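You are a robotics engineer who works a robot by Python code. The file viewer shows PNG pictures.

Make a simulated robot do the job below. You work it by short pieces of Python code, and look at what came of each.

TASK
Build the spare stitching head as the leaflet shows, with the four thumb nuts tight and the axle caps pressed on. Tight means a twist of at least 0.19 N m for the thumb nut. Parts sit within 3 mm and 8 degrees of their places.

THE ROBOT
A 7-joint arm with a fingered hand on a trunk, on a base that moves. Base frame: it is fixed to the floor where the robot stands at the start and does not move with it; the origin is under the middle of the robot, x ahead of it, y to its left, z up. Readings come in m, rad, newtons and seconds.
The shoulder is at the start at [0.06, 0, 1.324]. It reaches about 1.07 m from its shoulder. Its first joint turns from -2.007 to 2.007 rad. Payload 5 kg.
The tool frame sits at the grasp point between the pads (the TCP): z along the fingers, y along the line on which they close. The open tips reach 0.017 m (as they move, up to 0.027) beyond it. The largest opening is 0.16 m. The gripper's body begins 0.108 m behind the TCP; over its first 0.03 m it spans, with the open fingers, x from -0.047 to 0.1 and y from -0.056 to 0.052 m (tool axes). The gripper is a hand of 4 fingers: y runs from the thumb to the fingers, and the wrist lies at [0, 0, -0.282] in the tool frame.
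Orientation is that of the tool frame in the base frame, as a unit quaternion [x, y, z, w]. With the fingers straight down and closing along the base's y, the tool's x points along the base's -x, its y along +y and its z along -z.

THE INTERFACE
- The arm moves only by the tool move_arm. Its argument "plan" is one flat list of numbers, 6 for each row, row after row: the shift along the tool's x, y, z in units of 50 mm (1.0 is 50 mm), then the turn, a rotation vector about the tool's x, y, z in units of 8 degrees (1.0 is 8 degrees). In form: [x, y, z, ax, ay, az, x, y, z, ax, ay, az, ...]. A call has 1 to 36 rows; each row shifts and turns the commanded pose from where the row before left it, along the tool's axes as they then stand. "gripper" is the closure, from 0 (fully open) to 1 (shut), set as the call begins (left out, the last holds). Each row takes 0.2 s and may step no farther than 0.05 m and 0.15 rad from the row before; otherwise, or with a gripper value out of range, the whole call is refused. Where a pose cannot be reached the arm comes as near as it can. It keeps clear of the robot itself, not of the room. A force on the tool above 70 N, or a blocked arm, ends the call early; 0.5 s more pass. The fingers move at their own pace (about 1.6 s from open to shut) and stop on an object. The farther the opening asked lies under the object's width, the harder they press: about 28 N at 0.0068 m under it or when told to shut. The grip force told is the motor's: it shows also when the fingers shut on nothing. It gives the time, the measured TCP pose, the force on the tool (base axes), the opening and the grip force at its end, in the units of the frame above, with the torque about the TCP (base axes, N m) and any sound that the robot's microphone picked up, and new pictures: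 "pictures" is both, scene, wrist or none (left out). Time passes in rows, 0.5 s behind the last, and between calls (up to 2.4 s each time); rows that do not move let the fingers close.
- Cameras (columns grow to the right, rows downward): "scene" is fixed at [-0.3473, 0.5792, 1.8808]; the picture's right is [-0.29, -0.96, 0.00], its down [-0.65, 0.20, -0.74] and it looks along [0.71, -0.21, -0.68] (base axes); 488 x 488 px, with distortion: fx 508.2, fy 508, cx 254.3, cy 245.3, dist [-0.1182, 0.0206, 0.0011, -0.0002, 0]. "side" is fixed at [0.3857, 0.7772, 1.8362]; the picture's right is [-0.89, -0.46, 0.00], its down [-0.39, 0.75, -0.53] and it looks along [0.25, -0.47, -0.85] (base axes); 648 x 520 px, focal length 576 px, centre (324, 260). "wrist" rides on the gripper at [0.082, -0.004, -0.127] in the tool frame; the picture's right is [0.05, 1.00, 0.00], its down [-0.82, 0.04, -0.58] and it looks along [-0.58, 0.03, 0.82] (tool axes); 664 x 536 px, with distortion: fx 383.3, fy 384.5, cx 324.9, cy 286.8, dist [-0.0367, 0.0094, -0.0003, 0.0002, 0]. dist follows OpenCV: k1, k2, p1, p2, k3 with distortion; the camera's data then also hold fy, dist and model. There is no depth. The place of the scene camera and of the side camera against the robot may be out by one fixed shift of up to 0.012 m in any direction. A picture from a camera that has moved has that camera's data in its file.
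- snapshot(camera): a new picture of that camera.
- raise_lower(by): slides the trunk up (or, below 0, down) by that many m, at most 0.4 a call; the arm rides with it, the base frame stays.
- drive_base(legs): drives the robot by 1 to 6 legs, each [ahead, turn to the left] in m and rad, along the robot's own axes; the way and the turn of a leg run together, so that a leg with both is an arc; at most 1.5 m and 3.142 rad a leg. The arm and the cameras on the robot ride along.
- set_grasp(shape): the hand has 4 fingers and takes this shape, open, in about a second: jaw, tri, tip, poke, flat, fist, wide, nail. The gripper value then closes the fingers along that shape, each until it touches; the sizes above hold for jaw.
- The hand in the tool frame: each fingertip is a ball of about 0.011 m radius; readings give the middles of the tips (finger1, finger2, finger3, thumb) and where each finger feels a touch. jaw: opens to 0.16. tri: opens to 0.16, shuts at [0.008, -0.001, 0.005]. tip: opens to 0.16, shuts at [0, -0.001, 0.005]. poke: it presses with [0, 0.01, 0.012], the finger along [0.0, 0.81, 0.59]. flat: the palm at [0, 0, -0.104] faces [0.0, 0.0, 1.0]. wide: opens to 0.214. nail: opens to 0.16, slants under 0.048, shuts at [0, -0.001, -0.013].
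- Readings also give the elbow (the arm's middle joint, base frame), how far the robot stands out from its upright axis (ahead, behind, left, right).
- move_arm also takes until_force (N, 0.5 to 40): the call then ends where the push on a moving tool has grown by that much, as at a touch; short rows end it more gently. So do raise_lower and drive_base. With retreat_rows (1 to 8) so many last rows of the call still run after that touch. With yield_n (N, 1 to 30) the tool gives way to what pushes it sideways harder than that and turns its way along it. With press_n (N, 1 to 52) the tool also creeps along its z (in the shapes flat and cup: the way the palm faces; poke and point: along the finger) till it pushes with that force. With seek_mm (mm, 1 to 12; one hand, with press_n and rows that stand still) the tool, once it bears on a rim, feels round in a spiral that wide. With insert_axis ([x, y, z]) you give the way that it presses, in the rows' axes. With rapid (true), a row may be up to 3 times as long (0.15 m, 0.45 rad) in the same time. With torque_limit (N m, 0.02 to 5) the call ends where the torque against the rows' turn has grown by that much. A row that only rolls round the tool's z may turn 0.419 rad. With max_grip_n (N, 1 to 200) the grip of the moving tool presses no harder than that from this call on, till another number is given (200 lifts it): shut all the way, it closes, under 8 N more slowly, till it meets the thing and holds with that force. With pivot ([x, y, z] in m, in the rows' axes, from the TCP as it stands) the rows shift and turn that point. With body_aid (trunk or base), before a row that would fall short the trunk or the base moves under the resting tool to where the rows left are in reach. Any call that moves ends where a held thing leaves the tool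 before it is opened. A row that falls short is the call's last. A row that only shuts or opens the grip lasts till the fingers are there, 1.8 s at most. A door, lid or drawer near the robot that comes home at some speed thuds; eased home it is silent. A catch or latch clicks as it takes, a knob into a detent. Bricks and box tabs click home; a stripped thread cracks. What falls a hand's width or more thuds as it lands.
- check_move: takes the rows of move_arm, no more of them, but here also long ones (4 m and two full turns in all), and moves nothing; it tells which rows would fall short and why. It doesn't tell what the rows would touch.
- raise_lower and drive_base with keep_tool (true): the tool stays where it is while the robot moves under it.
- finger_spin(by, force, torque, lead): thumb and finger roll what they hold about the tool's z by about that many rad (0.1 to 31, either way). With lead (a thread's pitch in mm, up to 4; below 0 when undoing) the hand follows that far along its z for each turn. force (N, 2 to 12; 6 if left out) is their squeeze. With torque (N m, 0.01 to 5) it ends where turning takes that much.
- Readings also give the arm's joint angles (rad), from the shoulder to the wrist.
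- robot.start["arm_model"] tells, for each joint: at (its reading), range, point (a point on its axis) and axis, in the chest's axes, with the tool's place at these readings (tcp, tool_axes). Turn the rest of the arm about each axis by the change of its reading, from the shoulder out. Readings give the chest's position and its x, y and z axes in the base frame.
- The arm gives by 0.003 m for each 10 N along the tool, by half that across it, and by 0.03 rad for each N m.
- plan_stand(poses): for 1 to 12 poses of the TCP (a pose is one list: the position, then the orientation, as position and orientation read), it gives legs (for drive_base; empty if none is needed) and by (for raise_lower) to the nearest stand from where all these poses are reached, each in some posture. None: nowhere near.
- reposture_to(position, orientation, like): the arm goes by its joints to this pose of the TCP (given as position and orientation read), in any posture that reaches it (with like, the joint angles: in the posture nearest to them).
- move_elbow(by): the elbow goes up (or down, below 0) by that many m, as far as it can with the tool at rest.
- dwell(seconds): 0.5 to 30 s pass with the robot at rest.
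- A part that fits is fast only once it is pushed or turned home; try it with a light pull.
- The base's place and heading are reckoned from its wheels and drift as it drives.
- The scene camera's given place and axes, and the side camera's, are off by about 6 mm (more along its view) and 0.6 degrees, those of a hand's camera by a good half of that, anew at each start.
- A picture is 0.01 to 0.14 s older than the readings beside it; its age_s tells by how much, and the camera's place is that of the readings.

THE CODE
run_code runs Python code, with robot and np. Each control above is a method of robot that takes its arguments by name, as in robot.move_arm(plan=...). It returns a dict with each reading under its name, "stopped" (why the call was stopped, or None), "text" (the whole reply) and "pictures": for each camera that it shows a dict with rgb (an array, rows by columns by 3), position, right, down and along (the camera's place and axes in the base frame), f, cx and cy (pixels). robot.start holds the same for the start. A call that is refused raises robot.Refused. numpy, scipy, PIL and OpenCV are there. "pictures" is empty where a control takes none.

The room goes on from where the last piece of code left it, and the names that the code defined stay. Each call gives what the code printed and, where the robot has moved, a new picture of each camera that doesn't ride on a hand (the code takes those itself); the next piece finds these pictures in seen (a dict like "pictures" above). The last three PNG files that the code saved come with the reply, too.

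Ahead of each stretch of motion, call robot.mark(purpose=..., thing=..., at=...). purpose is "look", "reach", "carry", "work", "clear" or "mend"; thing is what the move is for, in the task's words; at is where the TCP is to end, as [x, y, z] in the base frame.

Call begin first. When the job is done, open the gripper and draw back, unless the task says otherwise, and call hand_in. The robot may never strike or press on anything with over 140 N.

Request:
begin()

```text
The code runs in /workdir/runs/start0.
clock: 0.0
position: [0.5219, -0.0984, 1.1574]
orientation: [0.0, 1.0, 0.0, 0.001]
ft_force: [0.6, 0.7, -0.7]
ft_torque: [-0.01, 0.03, -0.01]
finger_gap: 0.1599
gripper_force: 0.0
shape: jaw
fingertips: [[0.0297, 0.0901, 0.0072], [-0.0001, 0.0895, 0.0065], [-0.0304, 0.0899, 0.0066], [-0.0002, -0.0926, 0.0038]]
joint angles: [-0.017, 0.325, -0.264, 2.007, -0.141, 0.96, -2.135]
elbow: [0.2217, -0.0089, 1.6784]
trunk travel left (down, up): [-0.933, 0.057]
robot x, y, heading: [-0.0032, 0.0016, 0.002]
stands out: [0.585, 0.302, 0.345, 0.345]
chest position: [0.0001, 0.0004, 1.3226]
chest axes: [[1.0, 0.0, 0.0], [0.0, 1.0, 0.0], [0.0, 0.0, 1.0]]
at 0 s; pictures: scene, side
```

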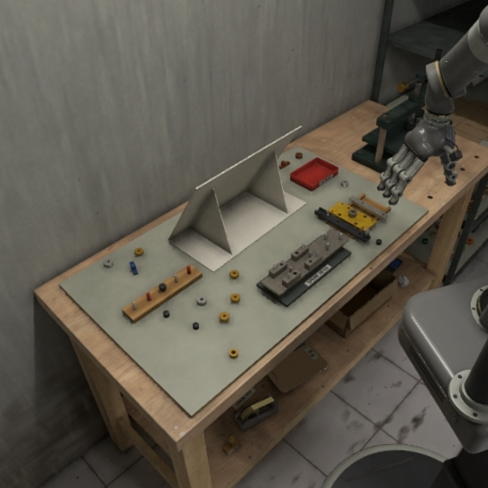

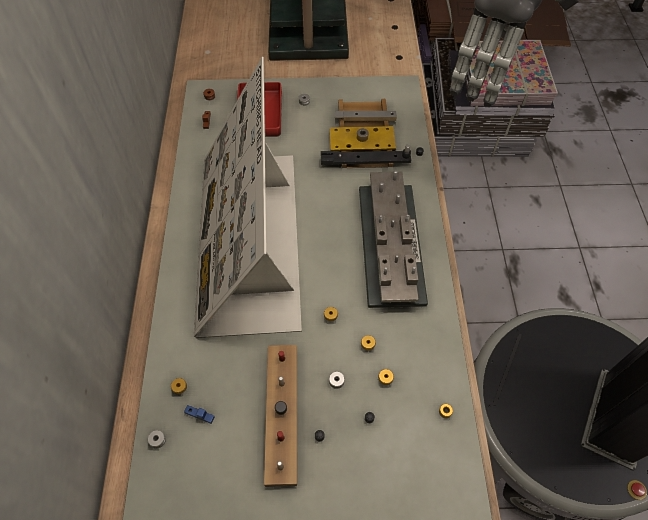

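```python
import numpy as np, cv2, os
from PIL import Image
print(robot.start.keys())
for k,v in robot.start.items():
    if k!='pictures': print(k, v)
for k,v in robot.start['pictures'].items():
    print(k,{a:b for a,b in v.items() if a!='rgb'}, v['rgb'].shape)
def save(img,name,crop=None,s=1):
    if crop is not None:
        x0,y0,x1,y1=crop
        img=img[y0:y1,x0:x1]
    if s!=1: img=cv2.resize(img,None,fx=s,fy=s,interpolation=cv2.INTER_CUBIC)
    Image.fromarray(img).save(name)
P=robot.start['pictures']
save(P['side']['rgb'],'a.png',(180,40,460,350),4)
save(P['scene']['rgb'],'b.png',(80,120,420,380),4)
w=robot.snapshot(camera='wrist')
print(w.keys())
print({a:b for a,b in w['pictures']['wrist'].items() if a!='rgb'})
save(w['pictures']['wrist']['rgb'],'c.png',None,2)
```

```text
dict_keys(['stopped', 'text', 'clock', 'position', 'orientation', 'ft_force', 'ft_torque', 'finger_gap', 'gripper_force', 'shape', 'fingertips', 'joint angles', 'elbow', 'trunk travel left (down, up)', 'robot x, y, heading', 'stands out', 'chest position', 'chest axes', 'pictures', 'arm_model'])
stopped None
text clock: 0.0
position: [0.5219, -0.0984, 1.1574]
orientation: [0.0, 1.0, 0.0, 0.001]
ft_force: [0.6, 0.7, -0.7]
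ft_torque: [-0.01, 0.03, -0.01]
finger_gap: 0.1599
gripper_force: 0.0
shape: jaw
fingertips: [[0.0297, 0.0901, 0.0072], [-0.0001, 0.0895, 0.0065], [-0.0304, 0.0899, 0.0066], [-0.0002, -0.0926, 0.0038]]
joint angles: [-0.017, 0.325, -0.264, 2.007, -0.141, 0.96, -2.135]
elbow: [0.2217, -0.0089, 1.6784]
trunk travel left (down, up): [-0.933, 0.057]
robot x, y, heading: [-0.0032, 0.0016, 0.002]
stands out: [0.585, 0.302, 0.345, 0.345]
chest position: [0.0001, 0.0004, 1.3226]
chest axes: [[1.0, 0.0, 0.0], [0.0, 1.0, 0.0], [0.0, 0.0, 1.0]]
clock 0.0
position [0.5219, -0.0984, 1.1574]
orientation [0.0, 1.0, 0.0, 0.001]
ft_force [0.6, 0.7, -0.7]
ft_torque [-0.01, 0.03, -0.01]
finger_gap 0.1599
gripper_force 0.0
shape jaw
fingertips [[0.0297, 0.0901, 0.0072], [-0.0001, 0.0895, 0.0065], [-0.0304, 0.0899, 0.0066], [-0.0002, -0.0926, 0.0038]]
joint angles [-0.017, 0.325, -0.264, 2.007, -0.141, 0.96, -2.135]
elbow [0.2217, -0.0089, 1.6784]
trunk travel left (down, up) [-0.933, 0.057]
robot x, y, heading [-0.0032, 0.0016, 0.002]
stands out [0.585, 0.302, 0.345, 0.345]
chest position [0.0001, 0.0004, 1.3226]
chest axes [[1.0, 0.0, 0.0], [0.0, 1.0, 0.0], [0.0, 0.0, 1.0]]
arm_model {'at': [-0.01833, 0.32498, -0.26267, 2.00783, -0.14102, 0.95941, -2.13401], 'range': [[-1.95477, 1.95477], [-0.31416, 2.70526], [-2.56563, 2.56563], [0.03491, 2.56563], [-2.86234, 2.86234], [-2.86234, 2.86234], [-3.00197, 3.00197]], 'point': [[0.0599, -0.0001, -0.0999], [0.0599, -0.0001, 0.0001], [0.097, 0.0006, 0.1101], [0.2198, -0.0074, 0.3545], [0.3345, -0.0393, 0.2977], [0.5211, -0.0988, 0.1158], [0.5211, -0.0988, 0.0458]], 'axis': [[0.0, 0.0, -1.0], [-0.0183, 0.9998, 0.0], [0.3193, 0.0058, 0.9476], [0.2284, 0.97, -0.0829], [0.6981, -0.2225, -0.6805], [0.4624, 0.7322, -0.5001], [0.0001, 0.0001, -1.0]], 'slides':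 [False, False, False, False, False, False, False], 'tcp': [0.5211, -0.0987, -0.166], 'tool_axes': [[-1.0, 0.0, -0.0001], [0.0, 1.0, 0.0001], [0.0001, 0.0001, -1.0]]}
scene {'position': array([-0.3473,  0.5792,  1.8808]), 'right': array([-0.2885, -0.9575,  0.    ]), 'down': array([-0.647 ,  0.195 , -0.7371]), 'along': array([ 0.7058, -0.2127, -0.6758]), 'f': 508.2, 'cx': 254.3, 'cy': 245.3, 'fy': 508.0, 'dist': array([-0.1182,  0.0206,  0.0011, -0.0002,  0.    ]), 'model': 'radial', 'age_s': 0.041} (488, 488, 3)
wrist {'position': array([ 0.4383, -0.1021,  1.2834]), 'right': array([-5.070e-02,  9.987e-01,  2.000e-04]), 'down': array([0.8154, 0.0414, 0.5775]), 'along': array([ 0.5767,  0.0294, -0.8164]), 'f': 383.3, 'cx': 324.9, 'cy': 286.8, 'fy': 384.5, 'dist': array([-0.0367,  0.0094, -0.0003,  0.0002,  0.    ]), 'model': 'radial', 'age_s': 0.036} (536, 664, 3)
side {'position': array([0.3857, 0.7772, 1.8362]), 'right': array([-0.8861, -0.4634,  0.    ]), 'down': array([-0.3923,  0.75  , -0.5325]), 'along': array([ 0.2468, -0.4719, -0.8464]), 'f': 575.7, 'cx': 324.0, 'cy': 260.0, 'age_s': 0.021} (520, 648, 3)
dict_keys(['stopped', 'text', 'taken', 'pictures'])
{'position': array([ 0.4383, -0.1021,  1.2834]), 'right': array([-5.070e-02,  9.987e-01,  2.000e-04]), 'down': array([0.8154, 0.0414, 0.5775]), 'along': array([ 0.5767,  0.0294, -0.8164]), 'f': 383.3, 'cx': 324.9, 'cy': 286.8, 'fy': 384.5, 'dist': array([-0.0367,  0.0094, -0.0003,  0.0002,  0.    ]), 'model': 'radial', 'age_s': 0.036}
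at 0 s; pictures: a.png, b.png, c.png
```

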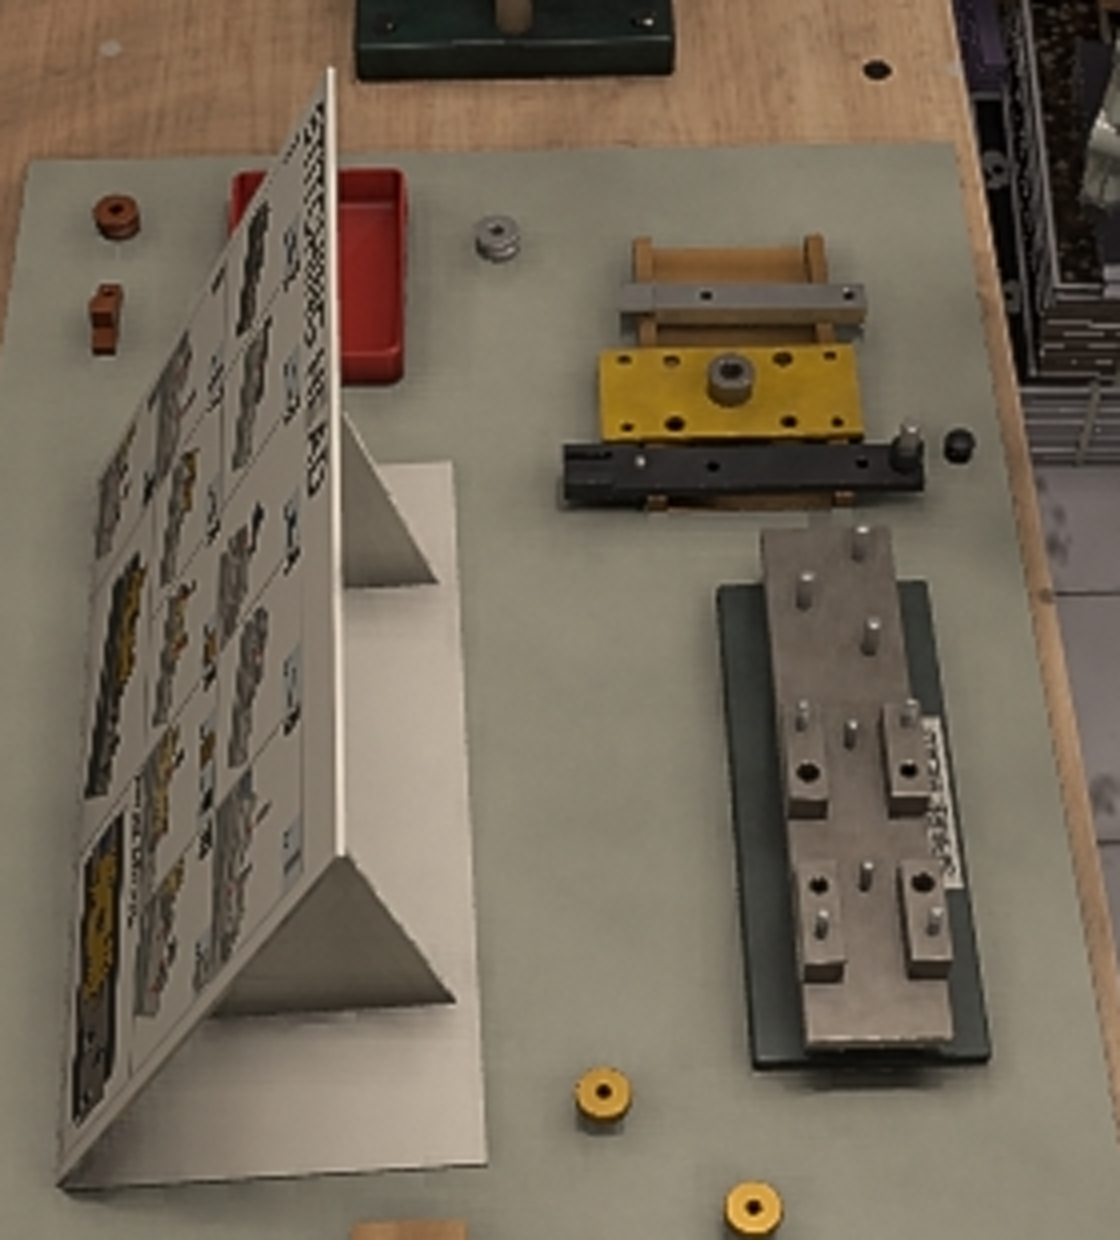

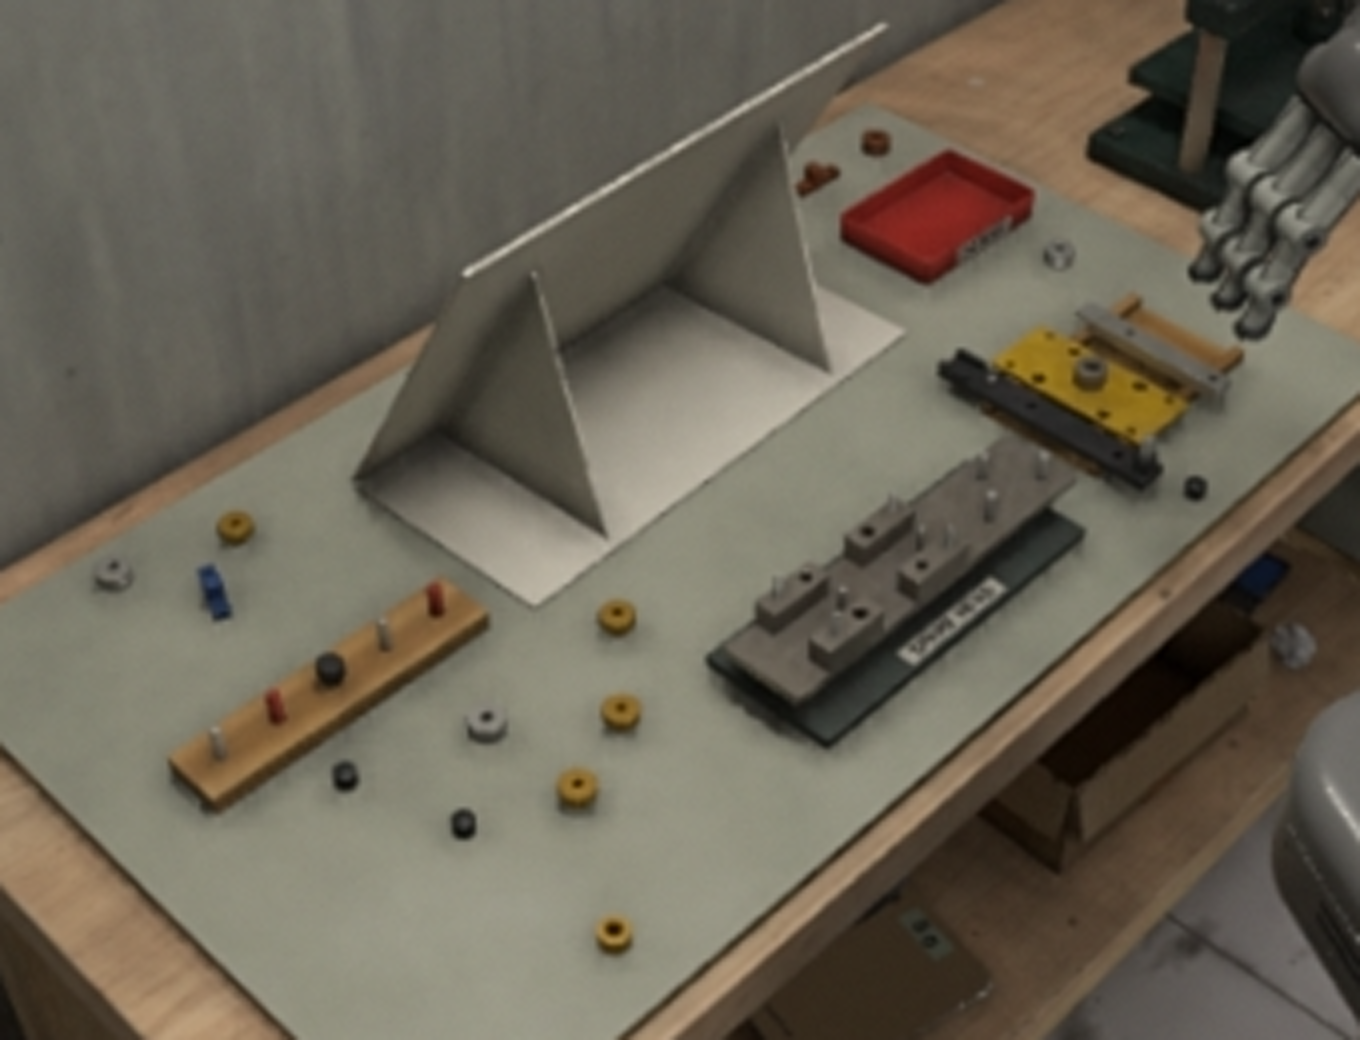

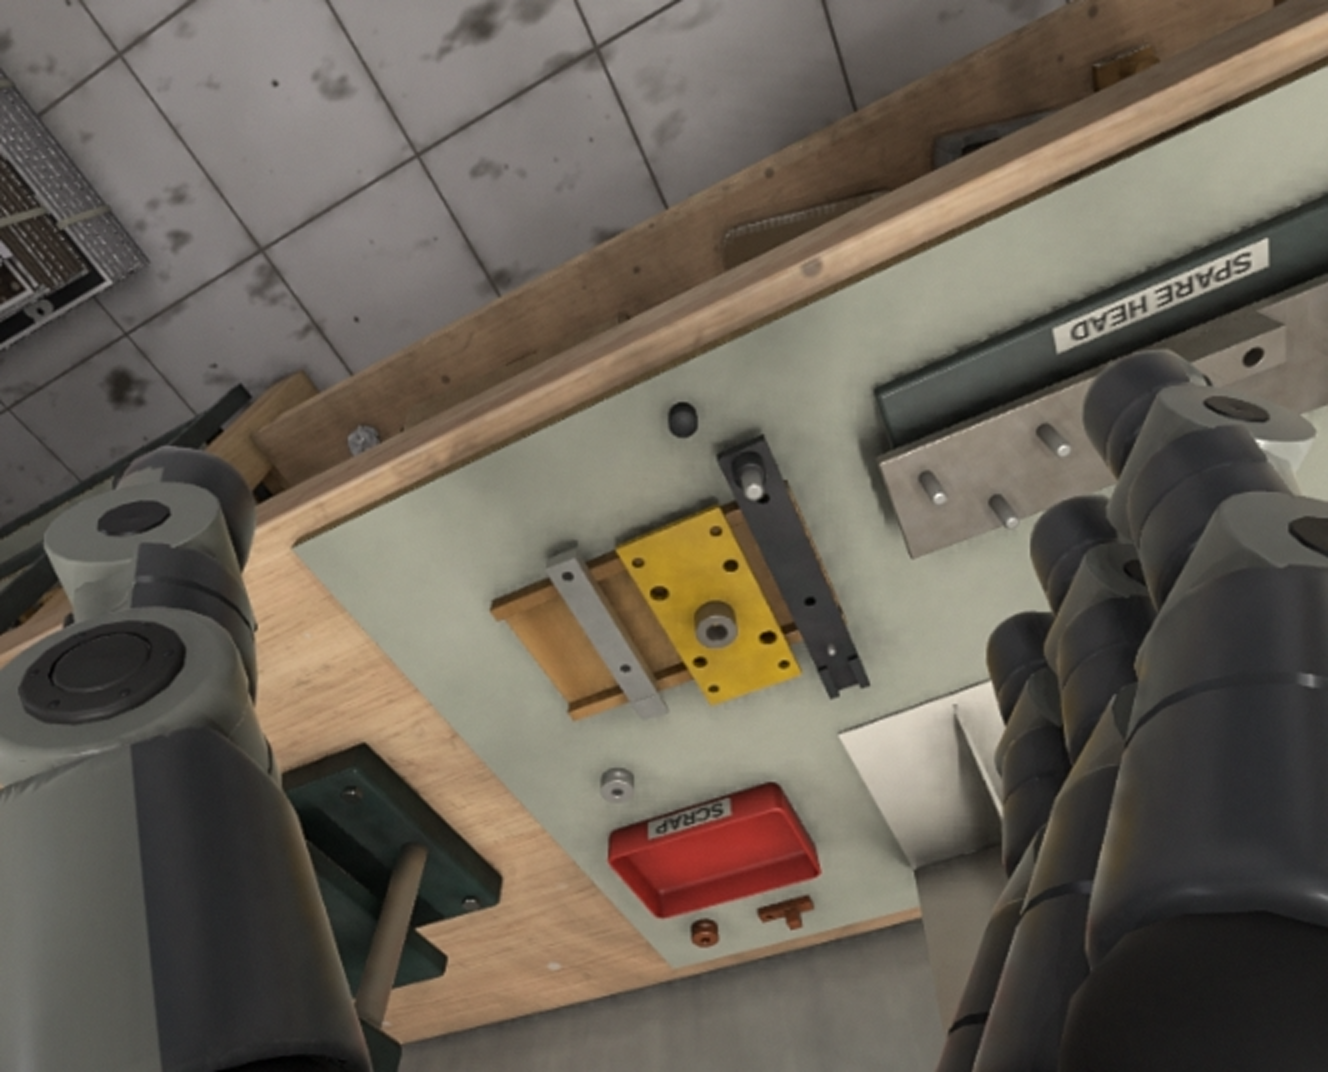

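```python
from scipy.spatial.transform import Rotation as Rot
def ray(c,u,v):
    f=c['f']; fy=c.get('fy',f)
    if 'dist' in c:
        K=np.array([[f,0,c['cx']],[0,fy,c['cy']],[0,0,1]])
        p=cv2.undistortPointsIter(np.array([[[u,v]]],float),K,np.array(c['dist'],float),None,None,(3,50,1e-9))[0,0]
    else: p=np.array([(u-c['cx'])/f,(v-c['cy'])/fy])
    d=p[0]*np.array(c['right'])+p[1]*np.array(c['down'])+np.array(c['along'])
    return np.array(c['position'],float),d/np.linalg.norm(d)
def proj(c,X):
    X=np.atleast_2d(np.array(X,float))-np.array(c['position'])
    x=X@np.array(c['right']);y=X@np.array(c['down']);z=X@np.array(c['along'])
    x=x/z;y=y/z
    if 'dist' in c:
        k1,k2,p1,p2,k3=c['dist'];r2=x*x+y*y
        rad=1+k1*r2+k2*r2*r2+k3*r2**3
        x,y=x*rad+2*p1*x*y+p2*(r2+2*x*x), y*rad+p1*(r2+2*y*y)+2*p2*x*y
    return np.stack([c['f']*x+c['cx'],c.get('fy',c['f'])*y+c['cy']],-1).squeeze()
def tri(*obs):
    A=np.zeros((3,3));b=np.zeros(3);rs=[]
    for c,u,v in obs:
        o,d=ray(c,u,v);M=np.eye(3)-np.outer(d,d);A+=M;b+=M@o;rs.append((o,M))
    X=np.linalg.solve(A,b)
    return X,[round(float(np.linalg.norm(M@(X-o)))*1000,1) for o,M in rs]
def onz(c,u,v,z):
    o,d=ray(c,u,v);return o+d*(z-o[2])/d[2]
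np.set_printoptions(precision=4,suppress=True,linewidth=150)
S0=P['scene'];D0=P['side'];W0=w['pictures']['wrist']
def sa(u,v): return (D0,180+(u+.5)/4-.5,40+(v+.5)/4-.5)
def sb(u,v): return (S0,80+(u+.5)/4-.5,120+(v+.5)/4-.5)
def sc(u,v): return (W0,(u+.5)/2-.5,(v+.5)/2-.5)
print('leaf top near',tri(sa(341,853),sb(467,272)))
print('leaf top far',tri(sa(331,68),sb(886,26)))
print('leaf bot near',tri(sa(60,1186),sb(357,480)))
print('leaf base near',tri(sa(486,1164),sb(535,605)))
print('leaf base far',tri(sa(451,463),sb(905,331),sc(839,734)))
print('mat corner',tri(sa(953,143),sc(295,543)))
print('mat corner2',tri(sa(29,160),sb(862,104),sc(672,967)))
print('nut',tri(sa(603,1092),sb(617,612)))
print('nut',tri(sa(753,1207),sb(621,707)))
print('cap',tri(sa(958,442),sb(1195,487),sc(682,420)))
print('roller',tri(sa(497,231),sb(1058,251),sc(618,791)))
print('hub',tri(sa(731,371),sb(1090,368),sc(716,631)))
print('pin',tri(sa(861,531),sb(1042,455),sc(938,496)))
```

```text
leaf top near (array([0.6678, 0.4211, 1.1427]), [1.8, 1.8])
leaf top far (array([0.8879, 0.0601, 1.1417]), [5.7, 5.7])
leaf bot near (array([0.7966, 0.498 , 0.8791]), [1.2, 1.2])
leaf base near (array([0.6296, 0.4011, 0.8822]), [2.1, 2.1])
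leaf base far (array([0.8398, 0.052 , 0.8971]), [5.5, 9.3, 5.0])
mat corner (array([ 0.6955, -0.3005,  0.9086]), [3.7, 3.7])
mat corner2 (array([ 1.1851, -0.0434,  0.8906]), [8.2, 11.2, 3.7])
nut (array([0.5963, 0.3505, 0.894 ]), [3.1, 3.1])
nut (array([0.5111, 0.3707, 0.8951]), [3.0, 3.0])
cap (array([ 0.601 , -0.0814,  0.9025]), [7.0, 10.1, 6.7])
roller (array([ 0.8973, -0.106 ,  0.907 ]), [7.4, 11.6, 5.8])
hub (array([ 0.7238, -0.0515,  0.9264]), [6.3, 10.4, 6.0])
pin (array([0.6093, 0.0432, 0.9567]), [4.6, 9.3, 6.3])
at 0 s; pictures: none, as the robot has not moved
```

```python
save(S0['rgb'],'a.png',None,3)
save(D0['rgb'],'b.png',None,2)
src=np.float32([sa(331,68)[1:],sa(341,853)[1:],sa(60,1186)[1:],sa(101,462)[1:]])
dst=np.float32([[0,0],[1260,0],[1260,900],[0,900]])
H=cv2.getPerspectiveTransform(src,dst)
save(cv2.warpPerspective(D0['rgb'],H,(1260,900),flags=cv2.INTER_CUBIC),'c.png')
```

```text
at 0 s; pictures: a.png, b.png, c.png
```

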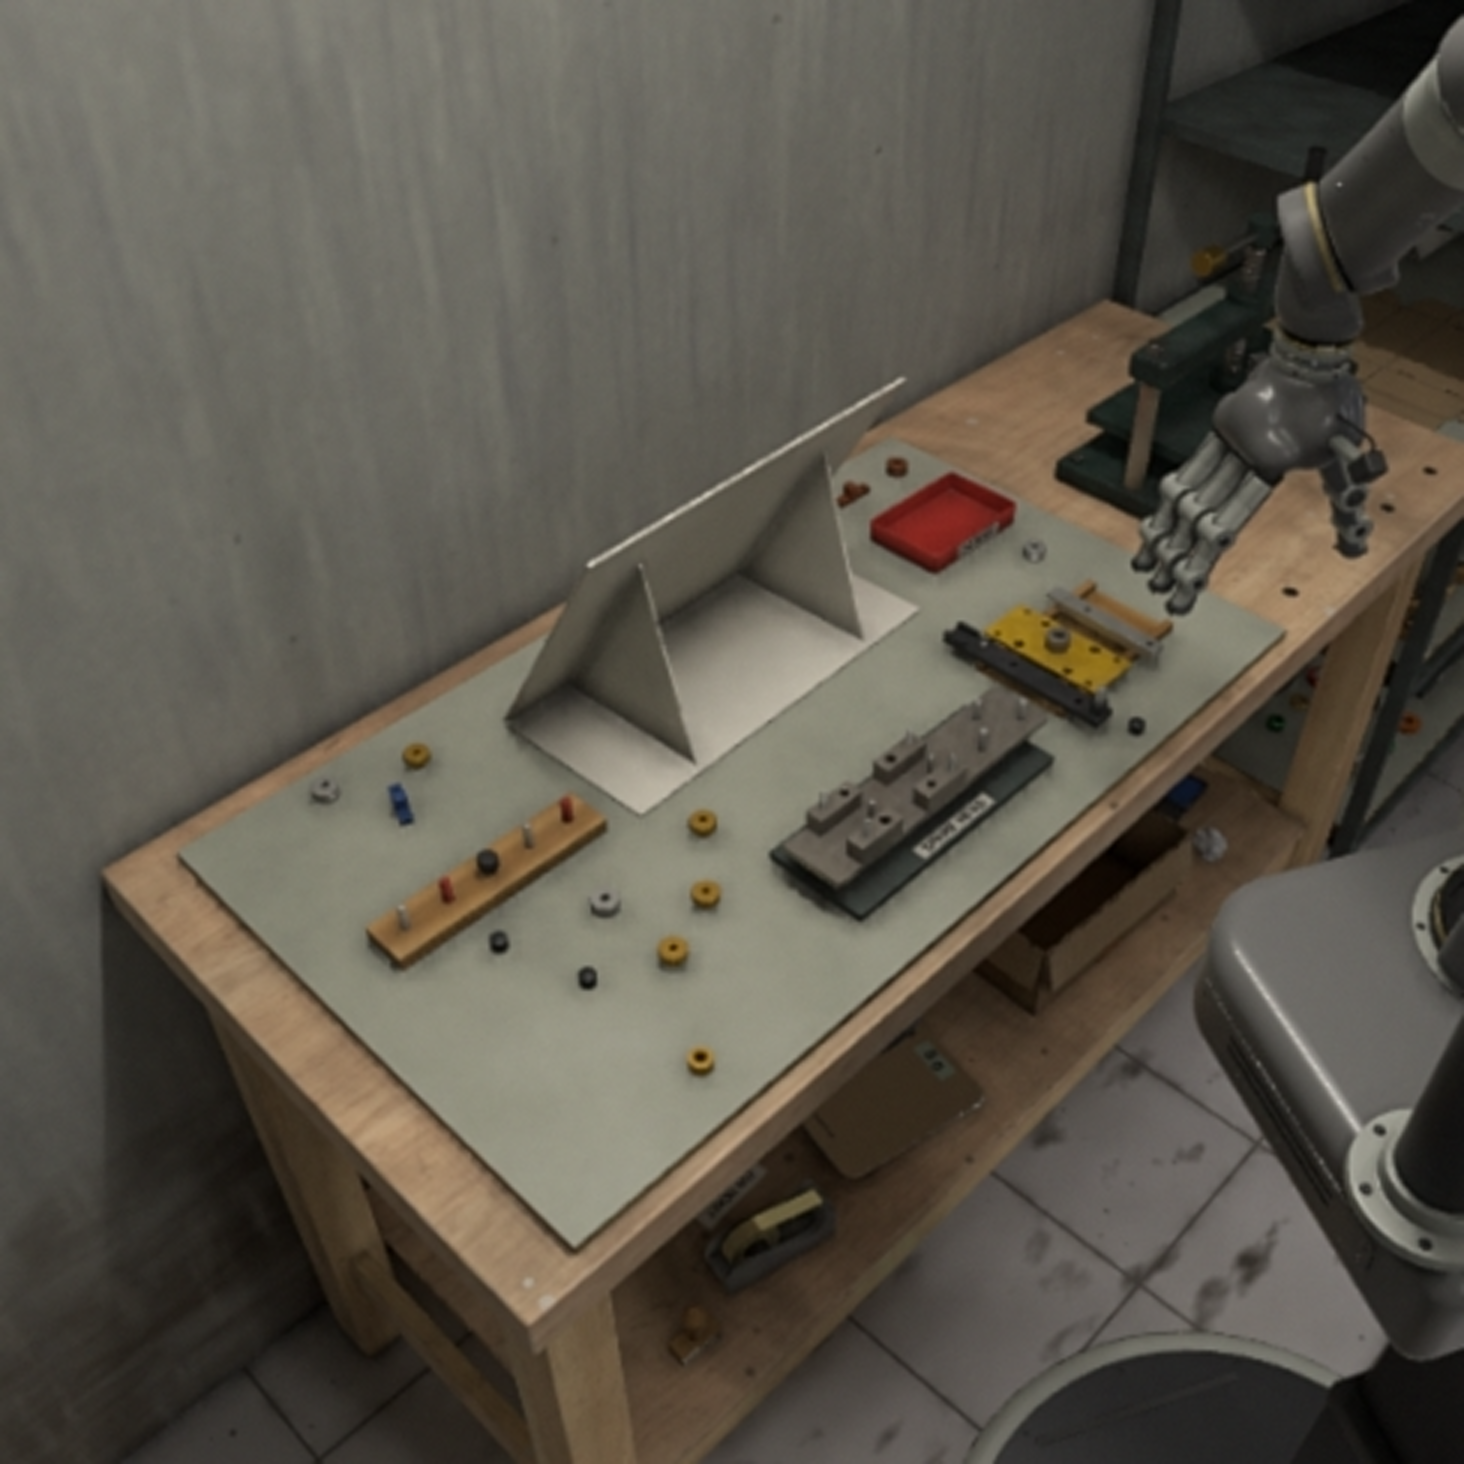

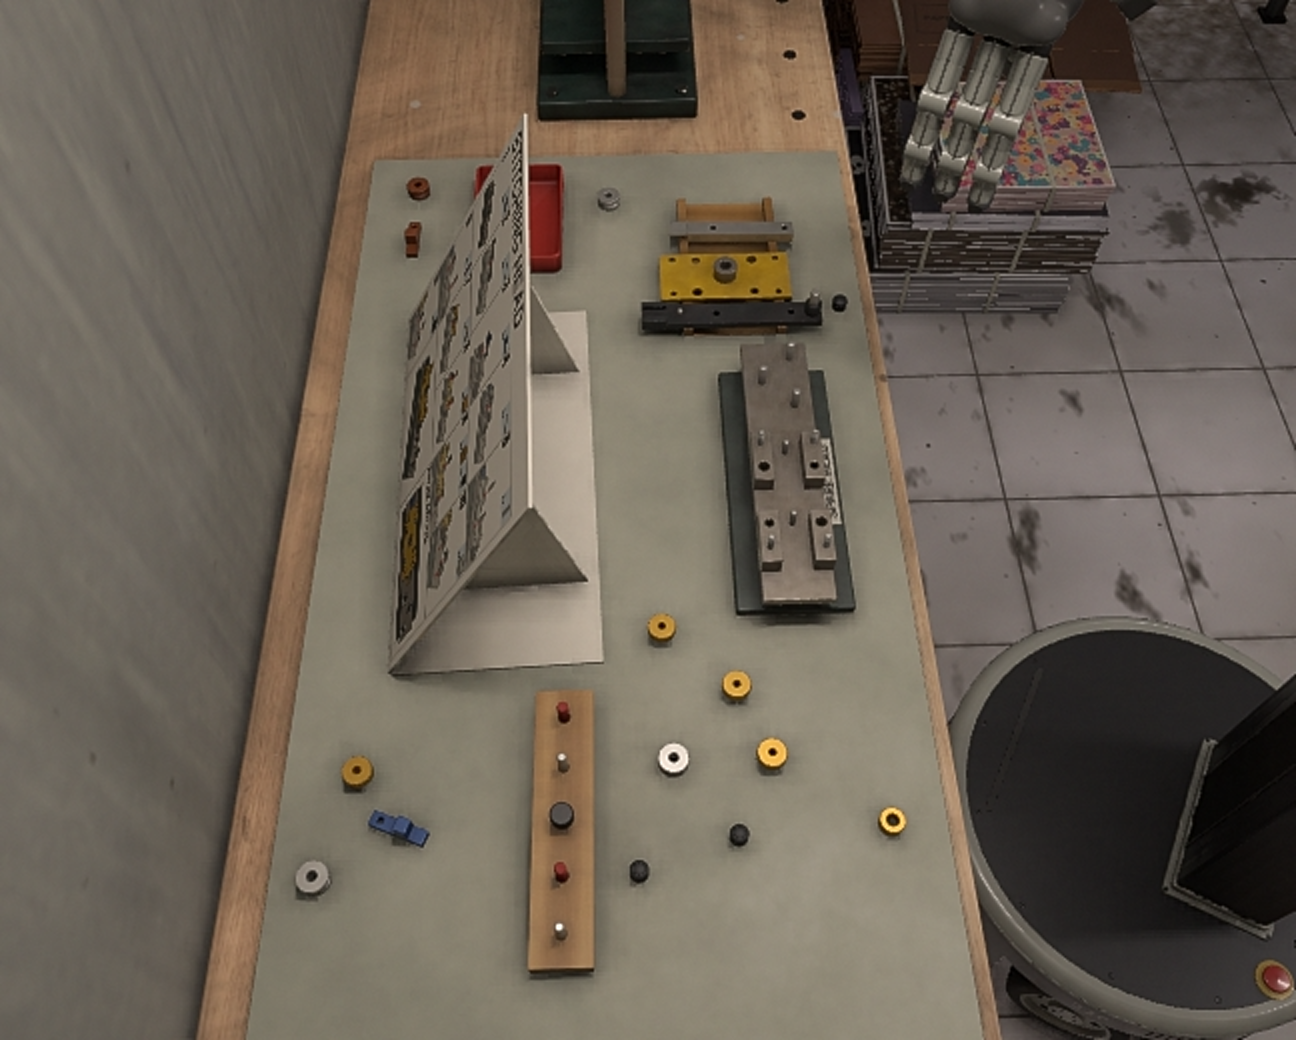

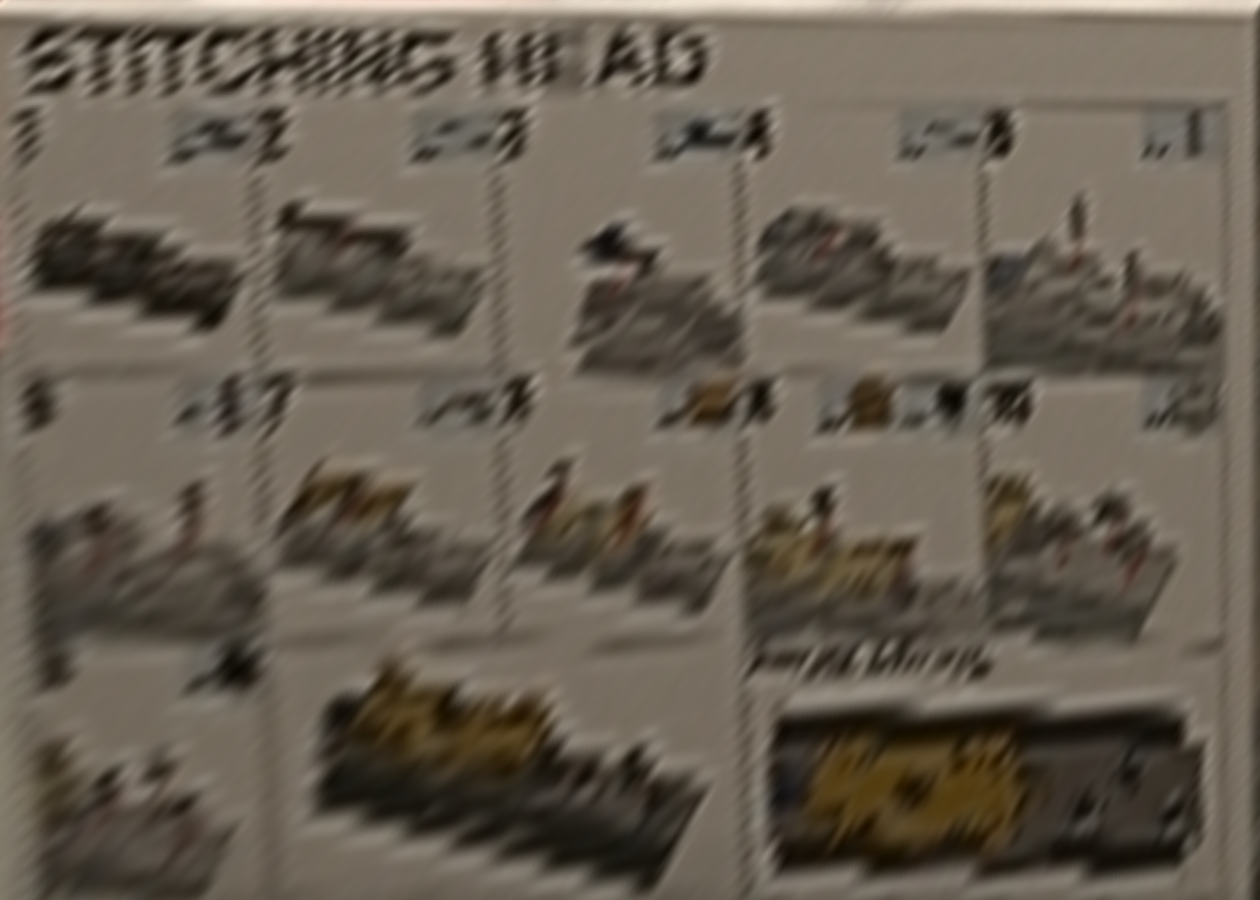

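```python
from scipy.optimize import least_squares
def s3(u,v): return (S0,(u+.5)/3-.5,(v+.5)/3-.5)
def d2(u,v): return (D0,(u+.5)/2-.5,(v+.5)/2-.5)
tracks={
'ltn':[sa(341,853),sb(467,272)],'ltf':[sa(331,68),sb(886,26)],'lbn':[sa(60,1186),sb(357,480)],
'lfn':[sa(486,1164),sb(535,605)],'lff':[sa(451,463),sb(905,331),sc(839,734)],
'm1':[sa(953,143),sc(295,543),s3(1285,632)],'m2':[sa(29,160),sb(862,104),sc(672,967)],
'n1':[sa(603,1092),sb(617,612)],'n2':[sa(753,1207),sb(621,707)],'n3':[d2(772,752),sb(577,783)],'n4':[d2(357,770),sb(235,521)],
'bush':[d2(892,820),sb(614,929)],'r1':[d2(673,757),sb(487,717)],'r2':[d2(311,876),sb(114,569)],
'cap':[sa(958,442),sb(1195,487),sc(682,420)],'r3':[sa(497,231),sb(1058,251),sc(618,791)],
'hub':[sa(731,371),sb(1090,368),sc(716,631)],'pin':[sa(861,531),sb(1042,455),sc(938,496)],
'pin2':[sa(806,577),sb(983,455),sc(1010,520)],'pin3':[sa(873,623),sb(991,494),sc(1062,448)],
'h1':[sa(674,423),sb(1039,378),sc(768,637)],'h2':[sa(783,358),sb(1140,386),sc(659,593)],'h3':[sa(789,421),sb(1103,414),sc(731,566)],'h4':[sa(671,360),sb(1075,351),sc(700,662)],
'br':[sa(116,210),sb(876,138),sc(706,938)],'ph':[sa(909,770),sb(921,566),sc(1253,356)],
}
def adj(c,p):
    c=dict(c);R=Rot.from_rotvec(p[3:6]).as_matrix()
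    c['position']=np.array(c['position'])+p[:3]
    for k in('right','down','along'): c[k]=R@np.array(c[k])
    return c
names=list(tracks)
X0=np.array([tri(*tracks[k])[0] for k in names])
def res(p):
    cs={id(S0):adj(S0,p[0:6]),id(D0):adj(D0,p[6:12]),id(W0):adj(W0,p[12:18])}
    X=p[21:].reshape(-1,3);r=[]
    for k,x in zip(names,X):
        for c,u,v in tracks[k]: r+=list((proj(cs[id(c)],x)-[u,v])/0.4)
    r+=list((p[0:3]-p[18:21])/.005)+list((p[6:9]-p[18:21])/.005)+list(p[18:21]/.006)+list(p[3:6]/.008)+list(p[9:12]/.008)+list(p[12:15]/.003)+list(p[15:18]/.005)
    z=lambda k:X[names.index(k),2]
    for g in (['m1','m2','lfn','lff'],['n1','n2','n3','n4'],['ltn','ltf'],['h1','h2','h3','h4'],['r1','r2','r3']):
        zs=np.array([z(k) for k in g]);r+=list((zs-zs.mean())/.001)
    return np.array(r)
sol=least_squares(res,np.r_[np.zeros(21),X0.ravel()],loss='soft_l1')
p=sol.x;print(p[:21].reshape(-1,3),np.abs(sol.fun).max())
S1,D1,W1=adj(S0,p[:6]),adj(D0,p[6:12]),adj(W0,p[12:18])
XX=dict(zip(names,p[21:].reshape(-1,3)))
en=XX['m2']-XX['m1'];en[2]=0;en/=np.linalg.norm(en);print(en,np.degrees(np.arctan2(en[1],en[0])))
eu=np.array([-en[1],en[0],0])
B=np.array([en,eu,[0,0,1]])
for k in names: print(k,XX[k],B@XX[k])
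zt=XX['m1'][2]
for nm,(u,v),z in [('bench back L',(103,872),zt),('bench front L',(538,1322),zt),('bench backR',(1108,300),zt),('mat BL',(179,855),zt),('mat FL',(576,1245),zt),('wall floor',(247,1368),0),('wall floor',(125,1460),0),('legFR',(1305,870),0),('legBL',(372,1357),0)]:
    print(nm,B@onz(S1,*s3(u,v)[1:],z))
```

```text
[[ 0.0039  0.0063  0.0022]
 [-0.0014 -0.0062  0.0019]
 [ 0.004  -0.0015  0.0009]
 [ 0.0082 -0.     -0.0013]
 [-0.0007 -0.0004 -0.0003]
 [ 0.0001 -0.003   0.0059]
 [ 0.003   0.0014  0.0011]] 4.465342343272738
[0.8775 0.4796 0.    ] 28.66101771928814
ltn [0.6653 0.4317 1.1579] [0.7908 0.0597 1.1579]
ltf [0.8801 0.0776 1.1578] [ 0.8095 -0.354   1.1578]
lbn [0.7912 0.5088 0.9007] [0.9382 0.067  0.9007]
lfn [0.6299 0.4116 0.8973] [0.7501 0.0591 0.8973]
lff [0.8456 0.058  0.898 ] [ 0.7698 -0.3547  0.898 ]
m1 [ 0.7017 -0.3033  0.8967] [ 0.4703 -0.6027  0.8967]
m2 [ 1.1873 -0.0379  0.8959] [ 1.0236 -0.6027  0.8959]
n1 [0.5965 0.362  0.9109] [0.6971 0.0315 0.9109]
n2 [0.5131 0.3815 0.9108] [0.6332 0.0887 0.9108]
n3 [0.4598 0.4242 0.9108] [0.6069 0.1517 0.9108]
n4 [0.7608 0.5984 0.9111] [0.9546 0.1602 0.9111]
bush [0.3491 0.4304 0.9066] [0.5128 0.2102 0.9066]
r1 [0.5321 0.4656 0.9079] [0.6902 0.1534 0.9079]
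r2 [0.7435 0.687  0.9076] [0.9819 0.2462 0.9076]
cap [ 0.6059 -0.076   0.9043] [ 0.4952 -0.3573  0.9043]
r3 [ 0.9035 -0.1004  0.9088] [ 0.7447 -0.5214  0.9088]
hub [ 0.7295 -0.0463  0.9278] [ 0.6179 -0.3905  0.9278]
pin [0.6145 0.0484 0.9575] [ 0.5624 -0.2522  0.9575]
pin2 [0.6258 0.0883 0.9579] [ 0.5914 -0.2227  0.9579]
pin3 [0.5851 0.0997 0.9587] [ 0.5612 -0.1932  0.9587]
h1 [ 0.7447 -0.0109  0.9135] [ 0.6482 -0.3667  0.9135]
h2 [ 0.7136 -0.0815  0.9137] [ 0.5871 -0.4138  0.9137]
h3 [ 0.6914 -0.0405  0.9137] [ 0.5872 -0.3672  0.9137]
h4 [ 0.7673 -0.0517  0.9138] [ 0.6485 -0.4134  0.9138]
br [ 1.1063 -0.0136  0.9099] [ 0.9642 -0.5426  0.9099]
ph [0.5364 0.17   0.9572] [ 0.5522 -0.1081  0.9572]
bench back L [1.0411 0.4487 0.8967]
bench front L [0.4356 0.4382 0.8967]
bench backR [ 1.0546 -1.1162  0.8967]
mat BL [1.0103 0.3879 0.8967]
mat FL [0.4621 0.3812 0.8967]
wall floor [ 1.0637  0.5332 -0.    ]
wall floor [1.0655 0.7136 0.    ]
legFR [ 0.55   -1.2083  0.    ]
legBL [0.9631 0.4058 0.    ]
at 0 s; pictures: none, as the robot has not moved
```

```python
ang=np.radians(29.5)
en=np.array([np.cos(ang),np.sin(ang),0]);eu=np.array([-en[1],en[0],0]);B=np.array([en,eu,[0,0,1]])
X,r=tri((S1,*s3(1210,845)[1:]),(W1,*sc(362,440)[1:]));print('ball',B@X,r)
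for z in (0.2,0.25,0.3,0.35,0.4):
    print(z,[ (B@onz(S1,*s3(u,v)[1:],z))[:2] for u,v in [(690,1455),(1000,1150),(1290,855)]],[(B@onz(W1,*sc(u,v)[1:],z))[:2] for u,v in [(500,297),(1065,0)]])
# base rim
for z in (0.2,0.25,0.3,0.35,0.4):
    pts=np.array([onz(D1,*d2(u,v)[1:],z)[:2] for u,v in [(952,730),(990,665),(1060,624),(1130,618),(1200,635),(1255,670),(975,860),(1040,950),(1130,1010),(1250,1035)]])
    s=least_squares(lambda p:np.linalg.norm(pts-p[:2],axis=1)-p[2],[0,0,.3]);print(z,s.x,np.abs(s.fun).max())
AM=robot.start['arm_model']
q_at=np.array(AM['at']);PT=np.array(AM['point']);AX=np.array(AM['axis']);AX/=np.linalg.norm(AX,axis=1)[:,None];QR=np.array(AM['range'])
def fk(q,allp=False):
    R=np.eye(3);t=np.zeros(3);pts=[]
    for i in range(7):
        pts.append(R@PT[i]+t)
        Ri=Rot.from_rotvec(AX[i]*(q[i]-q_at[i])).as_matrix()
        t=t+R@(PT[i]-Ri@PT[i]);R=R@Ri
    p=R@np.array(AM['tcp'])+t;Rt=R@np.array(AM['tool_axes']).T
    return (p,Rt,pts) if allp else (p,Rt)
for e in (0.035,0.2,0.3,0.4,0.5,0.6,1,2,2.56):
    q=q_at.copy();q[3]=e;p,Rt,pts=fk(q,True);print(e,np.linalg.norm(pts[5]-pts[1]))
```

```text
ball [ 0.5822 -0.8941  0.2677] [3.1, 3.1]
0.2 [array([0.5209, 0.2435]), array([ 0.5159, -0.304 ]), array([ 0.5076, -1.027 ])] [array([ 0.508 , -0.6247]), array([0.508 , 0.1399])]
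0.25 [array([0.5051, 0.2564]), array([ 0.5003, -0.2748]), array([ 0.4922, -0.9763])] [array([ 0.4998, -0.6099]), array([0.4998, 0.1193])]
0.3 [array([0.4893, 0.2694]), array([ 0.4847, -0.2456]), array([ 0.4768, -0.9257])] [array([ 0.4916, -0.5951]), array([0.4916, 0.0988])]
0.35 [array([0.4735, 0.2823]), array([ 0.469 , -0.2164]), array([ 0.4614, -0.875 ])] [array([ 0.4834, -0.5804]), array([0.4834, 0.0783])]
0.4 [array([0.4577, 0.2952]), array([ 0.4534, -0.1872]), array([ 0.446 , -0.8243])] [array([ 0.4752, -0.5656]), array([0.4752, 0.0578])]
0.2 [-0.0155 -0.0328  0.299 ] 0.013758816693034581
0.25 [-0.0031 -0.0081  0.2899] 0.01333860235656098
0.3 [0.0093 0.0165 0.2808] 0.01291838309083454
0.35 [0.0217 0.0412 0.2716] 0.012498152448891187
0.4 [0.034  0.0659 0.2625] 0.01207794198207729
0.035 0.7812448075063894
0.2 0.7839823293392798
0.3 0.7830458087812939
0.4 0.7801522062009145
0.5 0.775308755492652
0.6 0.7685275651428634
1 0.7224361595444448
2 0.4880326526938787
2.56 0.29949295162917144
at 0 s; pictures: none, as the robot has not moved
```

```python
def Wp(n,u,z): return B.T@np.array([n,u,z],float)
def Rdown(yaw_deg,tilt_deg=0,tilt_dir_deg=0):
    # tool z down; tool x points at bench angle yaw (0 = to wall, 90 = left). tilt: fingers lean toward bench direction tilt_dir
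    a=np.radians(yaw_deg);x=np.cos(a)*en+np.sin(a)*eu;z=np.array([0,0,-1.]);R=np.stack([x,np.cross(z,x),z],1)
    if tilt_deg:
        b=np.radians(tilt_dir_deg);d=np.cos(b)*en+np.sin(b)*eu
        R=Rot.from_rotvec(np.cross(z,d)*np.radians(tilt_deg)).as_matrix()@R
    return R
def pose(p,R): return list(map(float,p))+list(map(float,Rot.from_matrix(R).as_quat()))
for nm,uv in dict(blue=(398,826),cap2=(738,833),cap3=(639,870),pA=(563,708),pB=(562,758),knob=(562,813),pC=(562,868),pD=(560,928)).items():
    print(nm,B@onz(D1,*d2(*uv)[1:],0.908 if nm[0] in 'bc' else 0.93))
for z in(1.15,1.2,1.25): print(z,onz(S1,*s3(1225,900)[1:],z),onz(S1,*s3(1464,845)[1:],z),onz(S1,*s3(1400,1270)[1:],z))
poses=[pose(Wp(.91,-.28,1.13),Rdown(0)),pose(Wp(.91,0,1.13),Rdown(0)),pose(Wp(.982,.246,.905),Rdown(180)),pose(Wp(.745,-.521,.905),Rdown(180)),pose(Wp(.513,.21,.905),Rdown(180)),pose(Wp(.58,-.05,.97),Rdown(90)),pose(Wp(.495,-.357,.905),Rdown(180))]
print(robot.plan_stand(poses=poses)['text'])
print(robot.plan_stand(poses=poses[:2]+poses[3:])['text'])
```

```text
blue [0.9193 0.1938 0.908 ]
cap2 [0.6426 0.2093 0.908 ]
cap3 [0.7239 0.2362 0.908 ]
pA [0.7837 0.1048 0.93  ]
pB [0.7843 0.1487 0.93  ]
knob [0.7841 0.1947 0.93  ]
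pC [0.7838 0.2384 0.93  ]
pD [0.7851 0.2836 0.93  ]
1.15 [0.1961 0.1125 1.15  ] [ 0.191  -0.0717  1.15  ] [-0.0675  0.1511  1.15  ]
1.2 [0.1593 0.1448 1.2   ] [ 0.1545 -0.0268  1.2   ] [-0.0863  0.1808  1.2   ]
1.25 [0.1225 0.1771 1.25  ] [0.1181 0.018  1.25  ] [-0.1051  0.2104  1.25  ]
legs: None
by: None
legs: [[0.0, -0.321], [0.2372, 0.0], [0.0, 0.321]]
by: 0.0
at 0 s; pictures: scene, side
```

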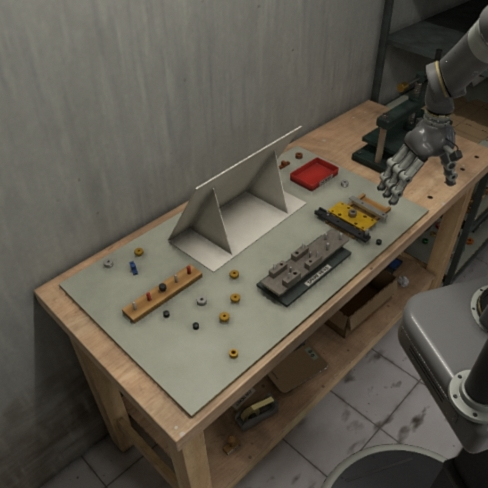

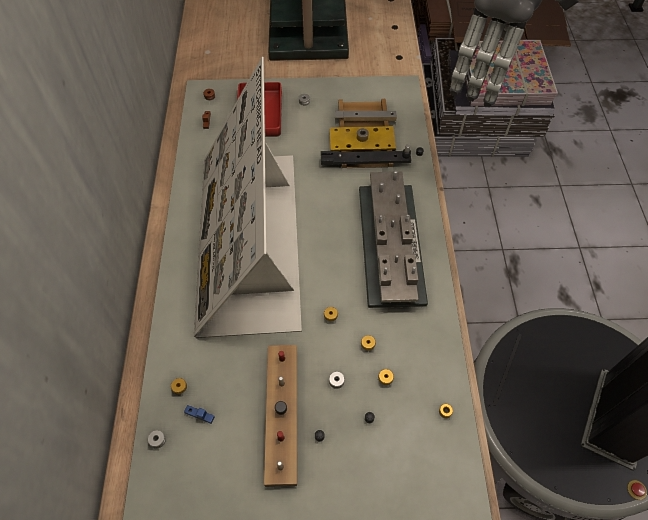

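```python
from scipy.spatial.transform import Slerp
LAST={'r':robot.start}
LOG=[]
def upd(r,show=True):
    LAST['r']=r
    if show: st()
    return r
def cur():
    r=LAST['r'];return np.array(r['position'],float),Rot.from_quat(r['orientation']).as_matrix()
def st():
    r=LAST['r'];p,R=cur();x=B@R[:,0];z=B@R[:,2]
    print('t',r['clock'],'nuz',B@p,'yaw %.2f'%np.degrees(np.arctan2(x[1],x[0])),'zax',z,'F',B@np.array(r['ft_force']),'T',B@np.array(r['ft_torque']),'gap',r['finger_gap'],'grip',r['gripper_force'],'q',r['joint angles'],'stopped:',r['stopped'])
    known={'stopped','text','clock','position','orientation','ft_force','ft_torque','finger_gap','gripper_force','shape','fingertips','joint angles','elbow','trunk travel left (down, up)','robot x, y, heading','stands out','chest position','chest axes','pictures','arm_model'}
    ex={k:v for k,v in r.items() if k not in known}
    if ex: print('  extra',ex)
def rows_from(poses,p0=None,R0=None):
    if p0 is None: p0,R0=cur()
    out=[]
    for p,R in poses:
        d=R0.T@(p-p0)/0.05;rv=Rot.from_matrix(R0.T@R).as_rotvec()/np.radians(8)
        out+=list(d)+list(rv);p0,R0=p,R
    return [float(x) for x in out]
def path(wps,v=0.045,w=0.14,rnd=0.03,p0=None,R0=None,ease=True):
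    # flowing path through waypoints (p,R); corners rounded; eased ends
    if p0 is None: p0,R0=cur()
    ps=[p0]+[np.array(a,float) for a,b in wps];Rs=[R0]+[b for a,b in wps]
    L=[max(np.linalg.norm(ps[i+1]-ps[i])/v,Rot.from_matrix(Rs[i].T@Rs[i+1]).magnitude()/w,1e-4) for i in range(len(ps)-1)]
    s=np.r_[0,np.cumsum(L)];N=800;t=np.linspace(0,s[-1],N)
    Pp=np.stack([np.interp(t,s,[p[k] for p in ps]) for k in range(3)],1)
    for i in range(1,len(ps)-1):
        la,lb=np.linalg.norm(ps[i]-ps[i-1]),np.linalg.norm(ps[i+1]-ps[i])
        if la<1e-5 or lb<1e-5: continue
        r_=min(rnd,la*.45,lb*.45);ta=s[i]-L[i-1]*r_/la;tb=s[i]+L[i]*r_/lb
        A_=ps[i]+(ps[i-1]-ps[i])*r_/la;C_=ps[i]+(ps[i+1]-ps[i])*r_/lb
        m=(t>=ta)&(t<=tb);k=np.interp(t[m],[ta,s[i],tb],[0,.5,1])[:,None]
        Pp[m]=(1-k)**2*A_+2*k*(1-k)*ps[i]+k*k*C_
    sl=Slerp(s,Rot.from_matrix(np.array(Rs)))
    n=int(np.ceil(s[-1]+(1.2 if ease else 0)-1e-6));n=max(n,1)
    while True:
        wt=np.ones(n)
        if ease and n>=3: wt[0]=.55;wt[-1]=.4
        if ease and n>=6: wt[-2]=.8
        ts=np.minimum(np.cumsum(wt)/wt.sum()*s[-1],s[-1])
        poses=[(np.array([np.interp(x,t,Pp[:,k]) for k in range(3)]),sl(x).as_matrix()) for x in ts]
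        rows=np.array(rows_from(poses,p0,R0)).reshape(-1,6)
        if np.linalg.norm(rows[:,:3],axis=1).max()<.995 and np.linalg.norm(rows[:,3:],axis=1).max()*np.radians(8)<.149: break
        n+=1
    return [float(x) for x in rows.ravel()]
def chk(plan):
    r=robot.check_move(plan=plan);print(len(plan)//6,'rows:',r['text']);return r
def go(wps,show=True,v=0.045,w=0.14,rnd=0.03,ease=True,**kw):
    plan=path(wps,v=v,w=w,rnd=rnd,ease=ease)
    while len(plan)>36*6:
        r=upd(robot.move_arm(plan=plan[:216],**kw),False);plan=plan[216:]
        if r['stopped']: st();return r
    return upd(robot.move_arm(plan=plan,**kw),show)
WP={}
def snap(name,cam='wrist',s=2,crop=None):
    c=robot.snapshot(camera=cam)['pictures'][cam];c=dict(c);c['tcp']=cur();c['tips']=LAST['r']['fingertips'];WP[name]=c
    if s: save(c['rgb'],name+'.png',crop,s)
    return c
def mark(purpose,thing,p): robot.mark(purpose=purpose,thing=thing,at=[float(x) for x in p])
mark('look','leaflet',Wp(.695,.067,1.157))
r=upd(robot.drive_base(legs=[[0,0.75],[0.168,0]]))
print(r['text'])
snap('w1')
```

```text
t 4.0 nuz [0.691  0.0722 1.1566] yaw -165.96 zax [ 0.  0. -1.] F [ 0.1248 -0.1855  0.5   ] T [-0.0049 -0.0087  0.    ] gap 0.1599 grip 0.1 q [-0.019, 0.325, -0.262, 2.009, -0.141, 0.96, -2.133] stopped: None
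clock: 4.0
position: [0.5659, 0.4031, 1.1566]
orientation: [-0.371, 0.929, 0.0, 0.0]
ft_force: [0.2, -0.1, 0.5]
ft_torque: [0.0, -0.01, 0.0]
finger_gap: 0.1599
gripper_force: 0.1
shape: jaw
fingertips: [[0.0299, 0.0897, 0.0062], [0.0002, 0.09, 0.0063], [-0.0298, 0.0892, 0.0059], [-0.0002, -0.0926, 0.0038]]
joint angles: [-0.019, 0.325, -0.262, 2.009, -0.141, 0.96, -2.133]
elbow: [0.286, 0.2612, 1.6768]
trunk travel left (down, up): [-0.933, 0.057]
robot x, y, heading: [0.1212, 0.1146, 0.758]
stands out: [0.585, 0.302, 0.345, 0.345]
chest position: [0.1201, 0.1159, 1.324]
chest axes: [[0.7257, 0.688, 0.0003], [-0.688, 0.7257, 0.0], [-0.0003, -0.0002, 1.0]]
at 4 s; pictures: scene, side, w1.png
```

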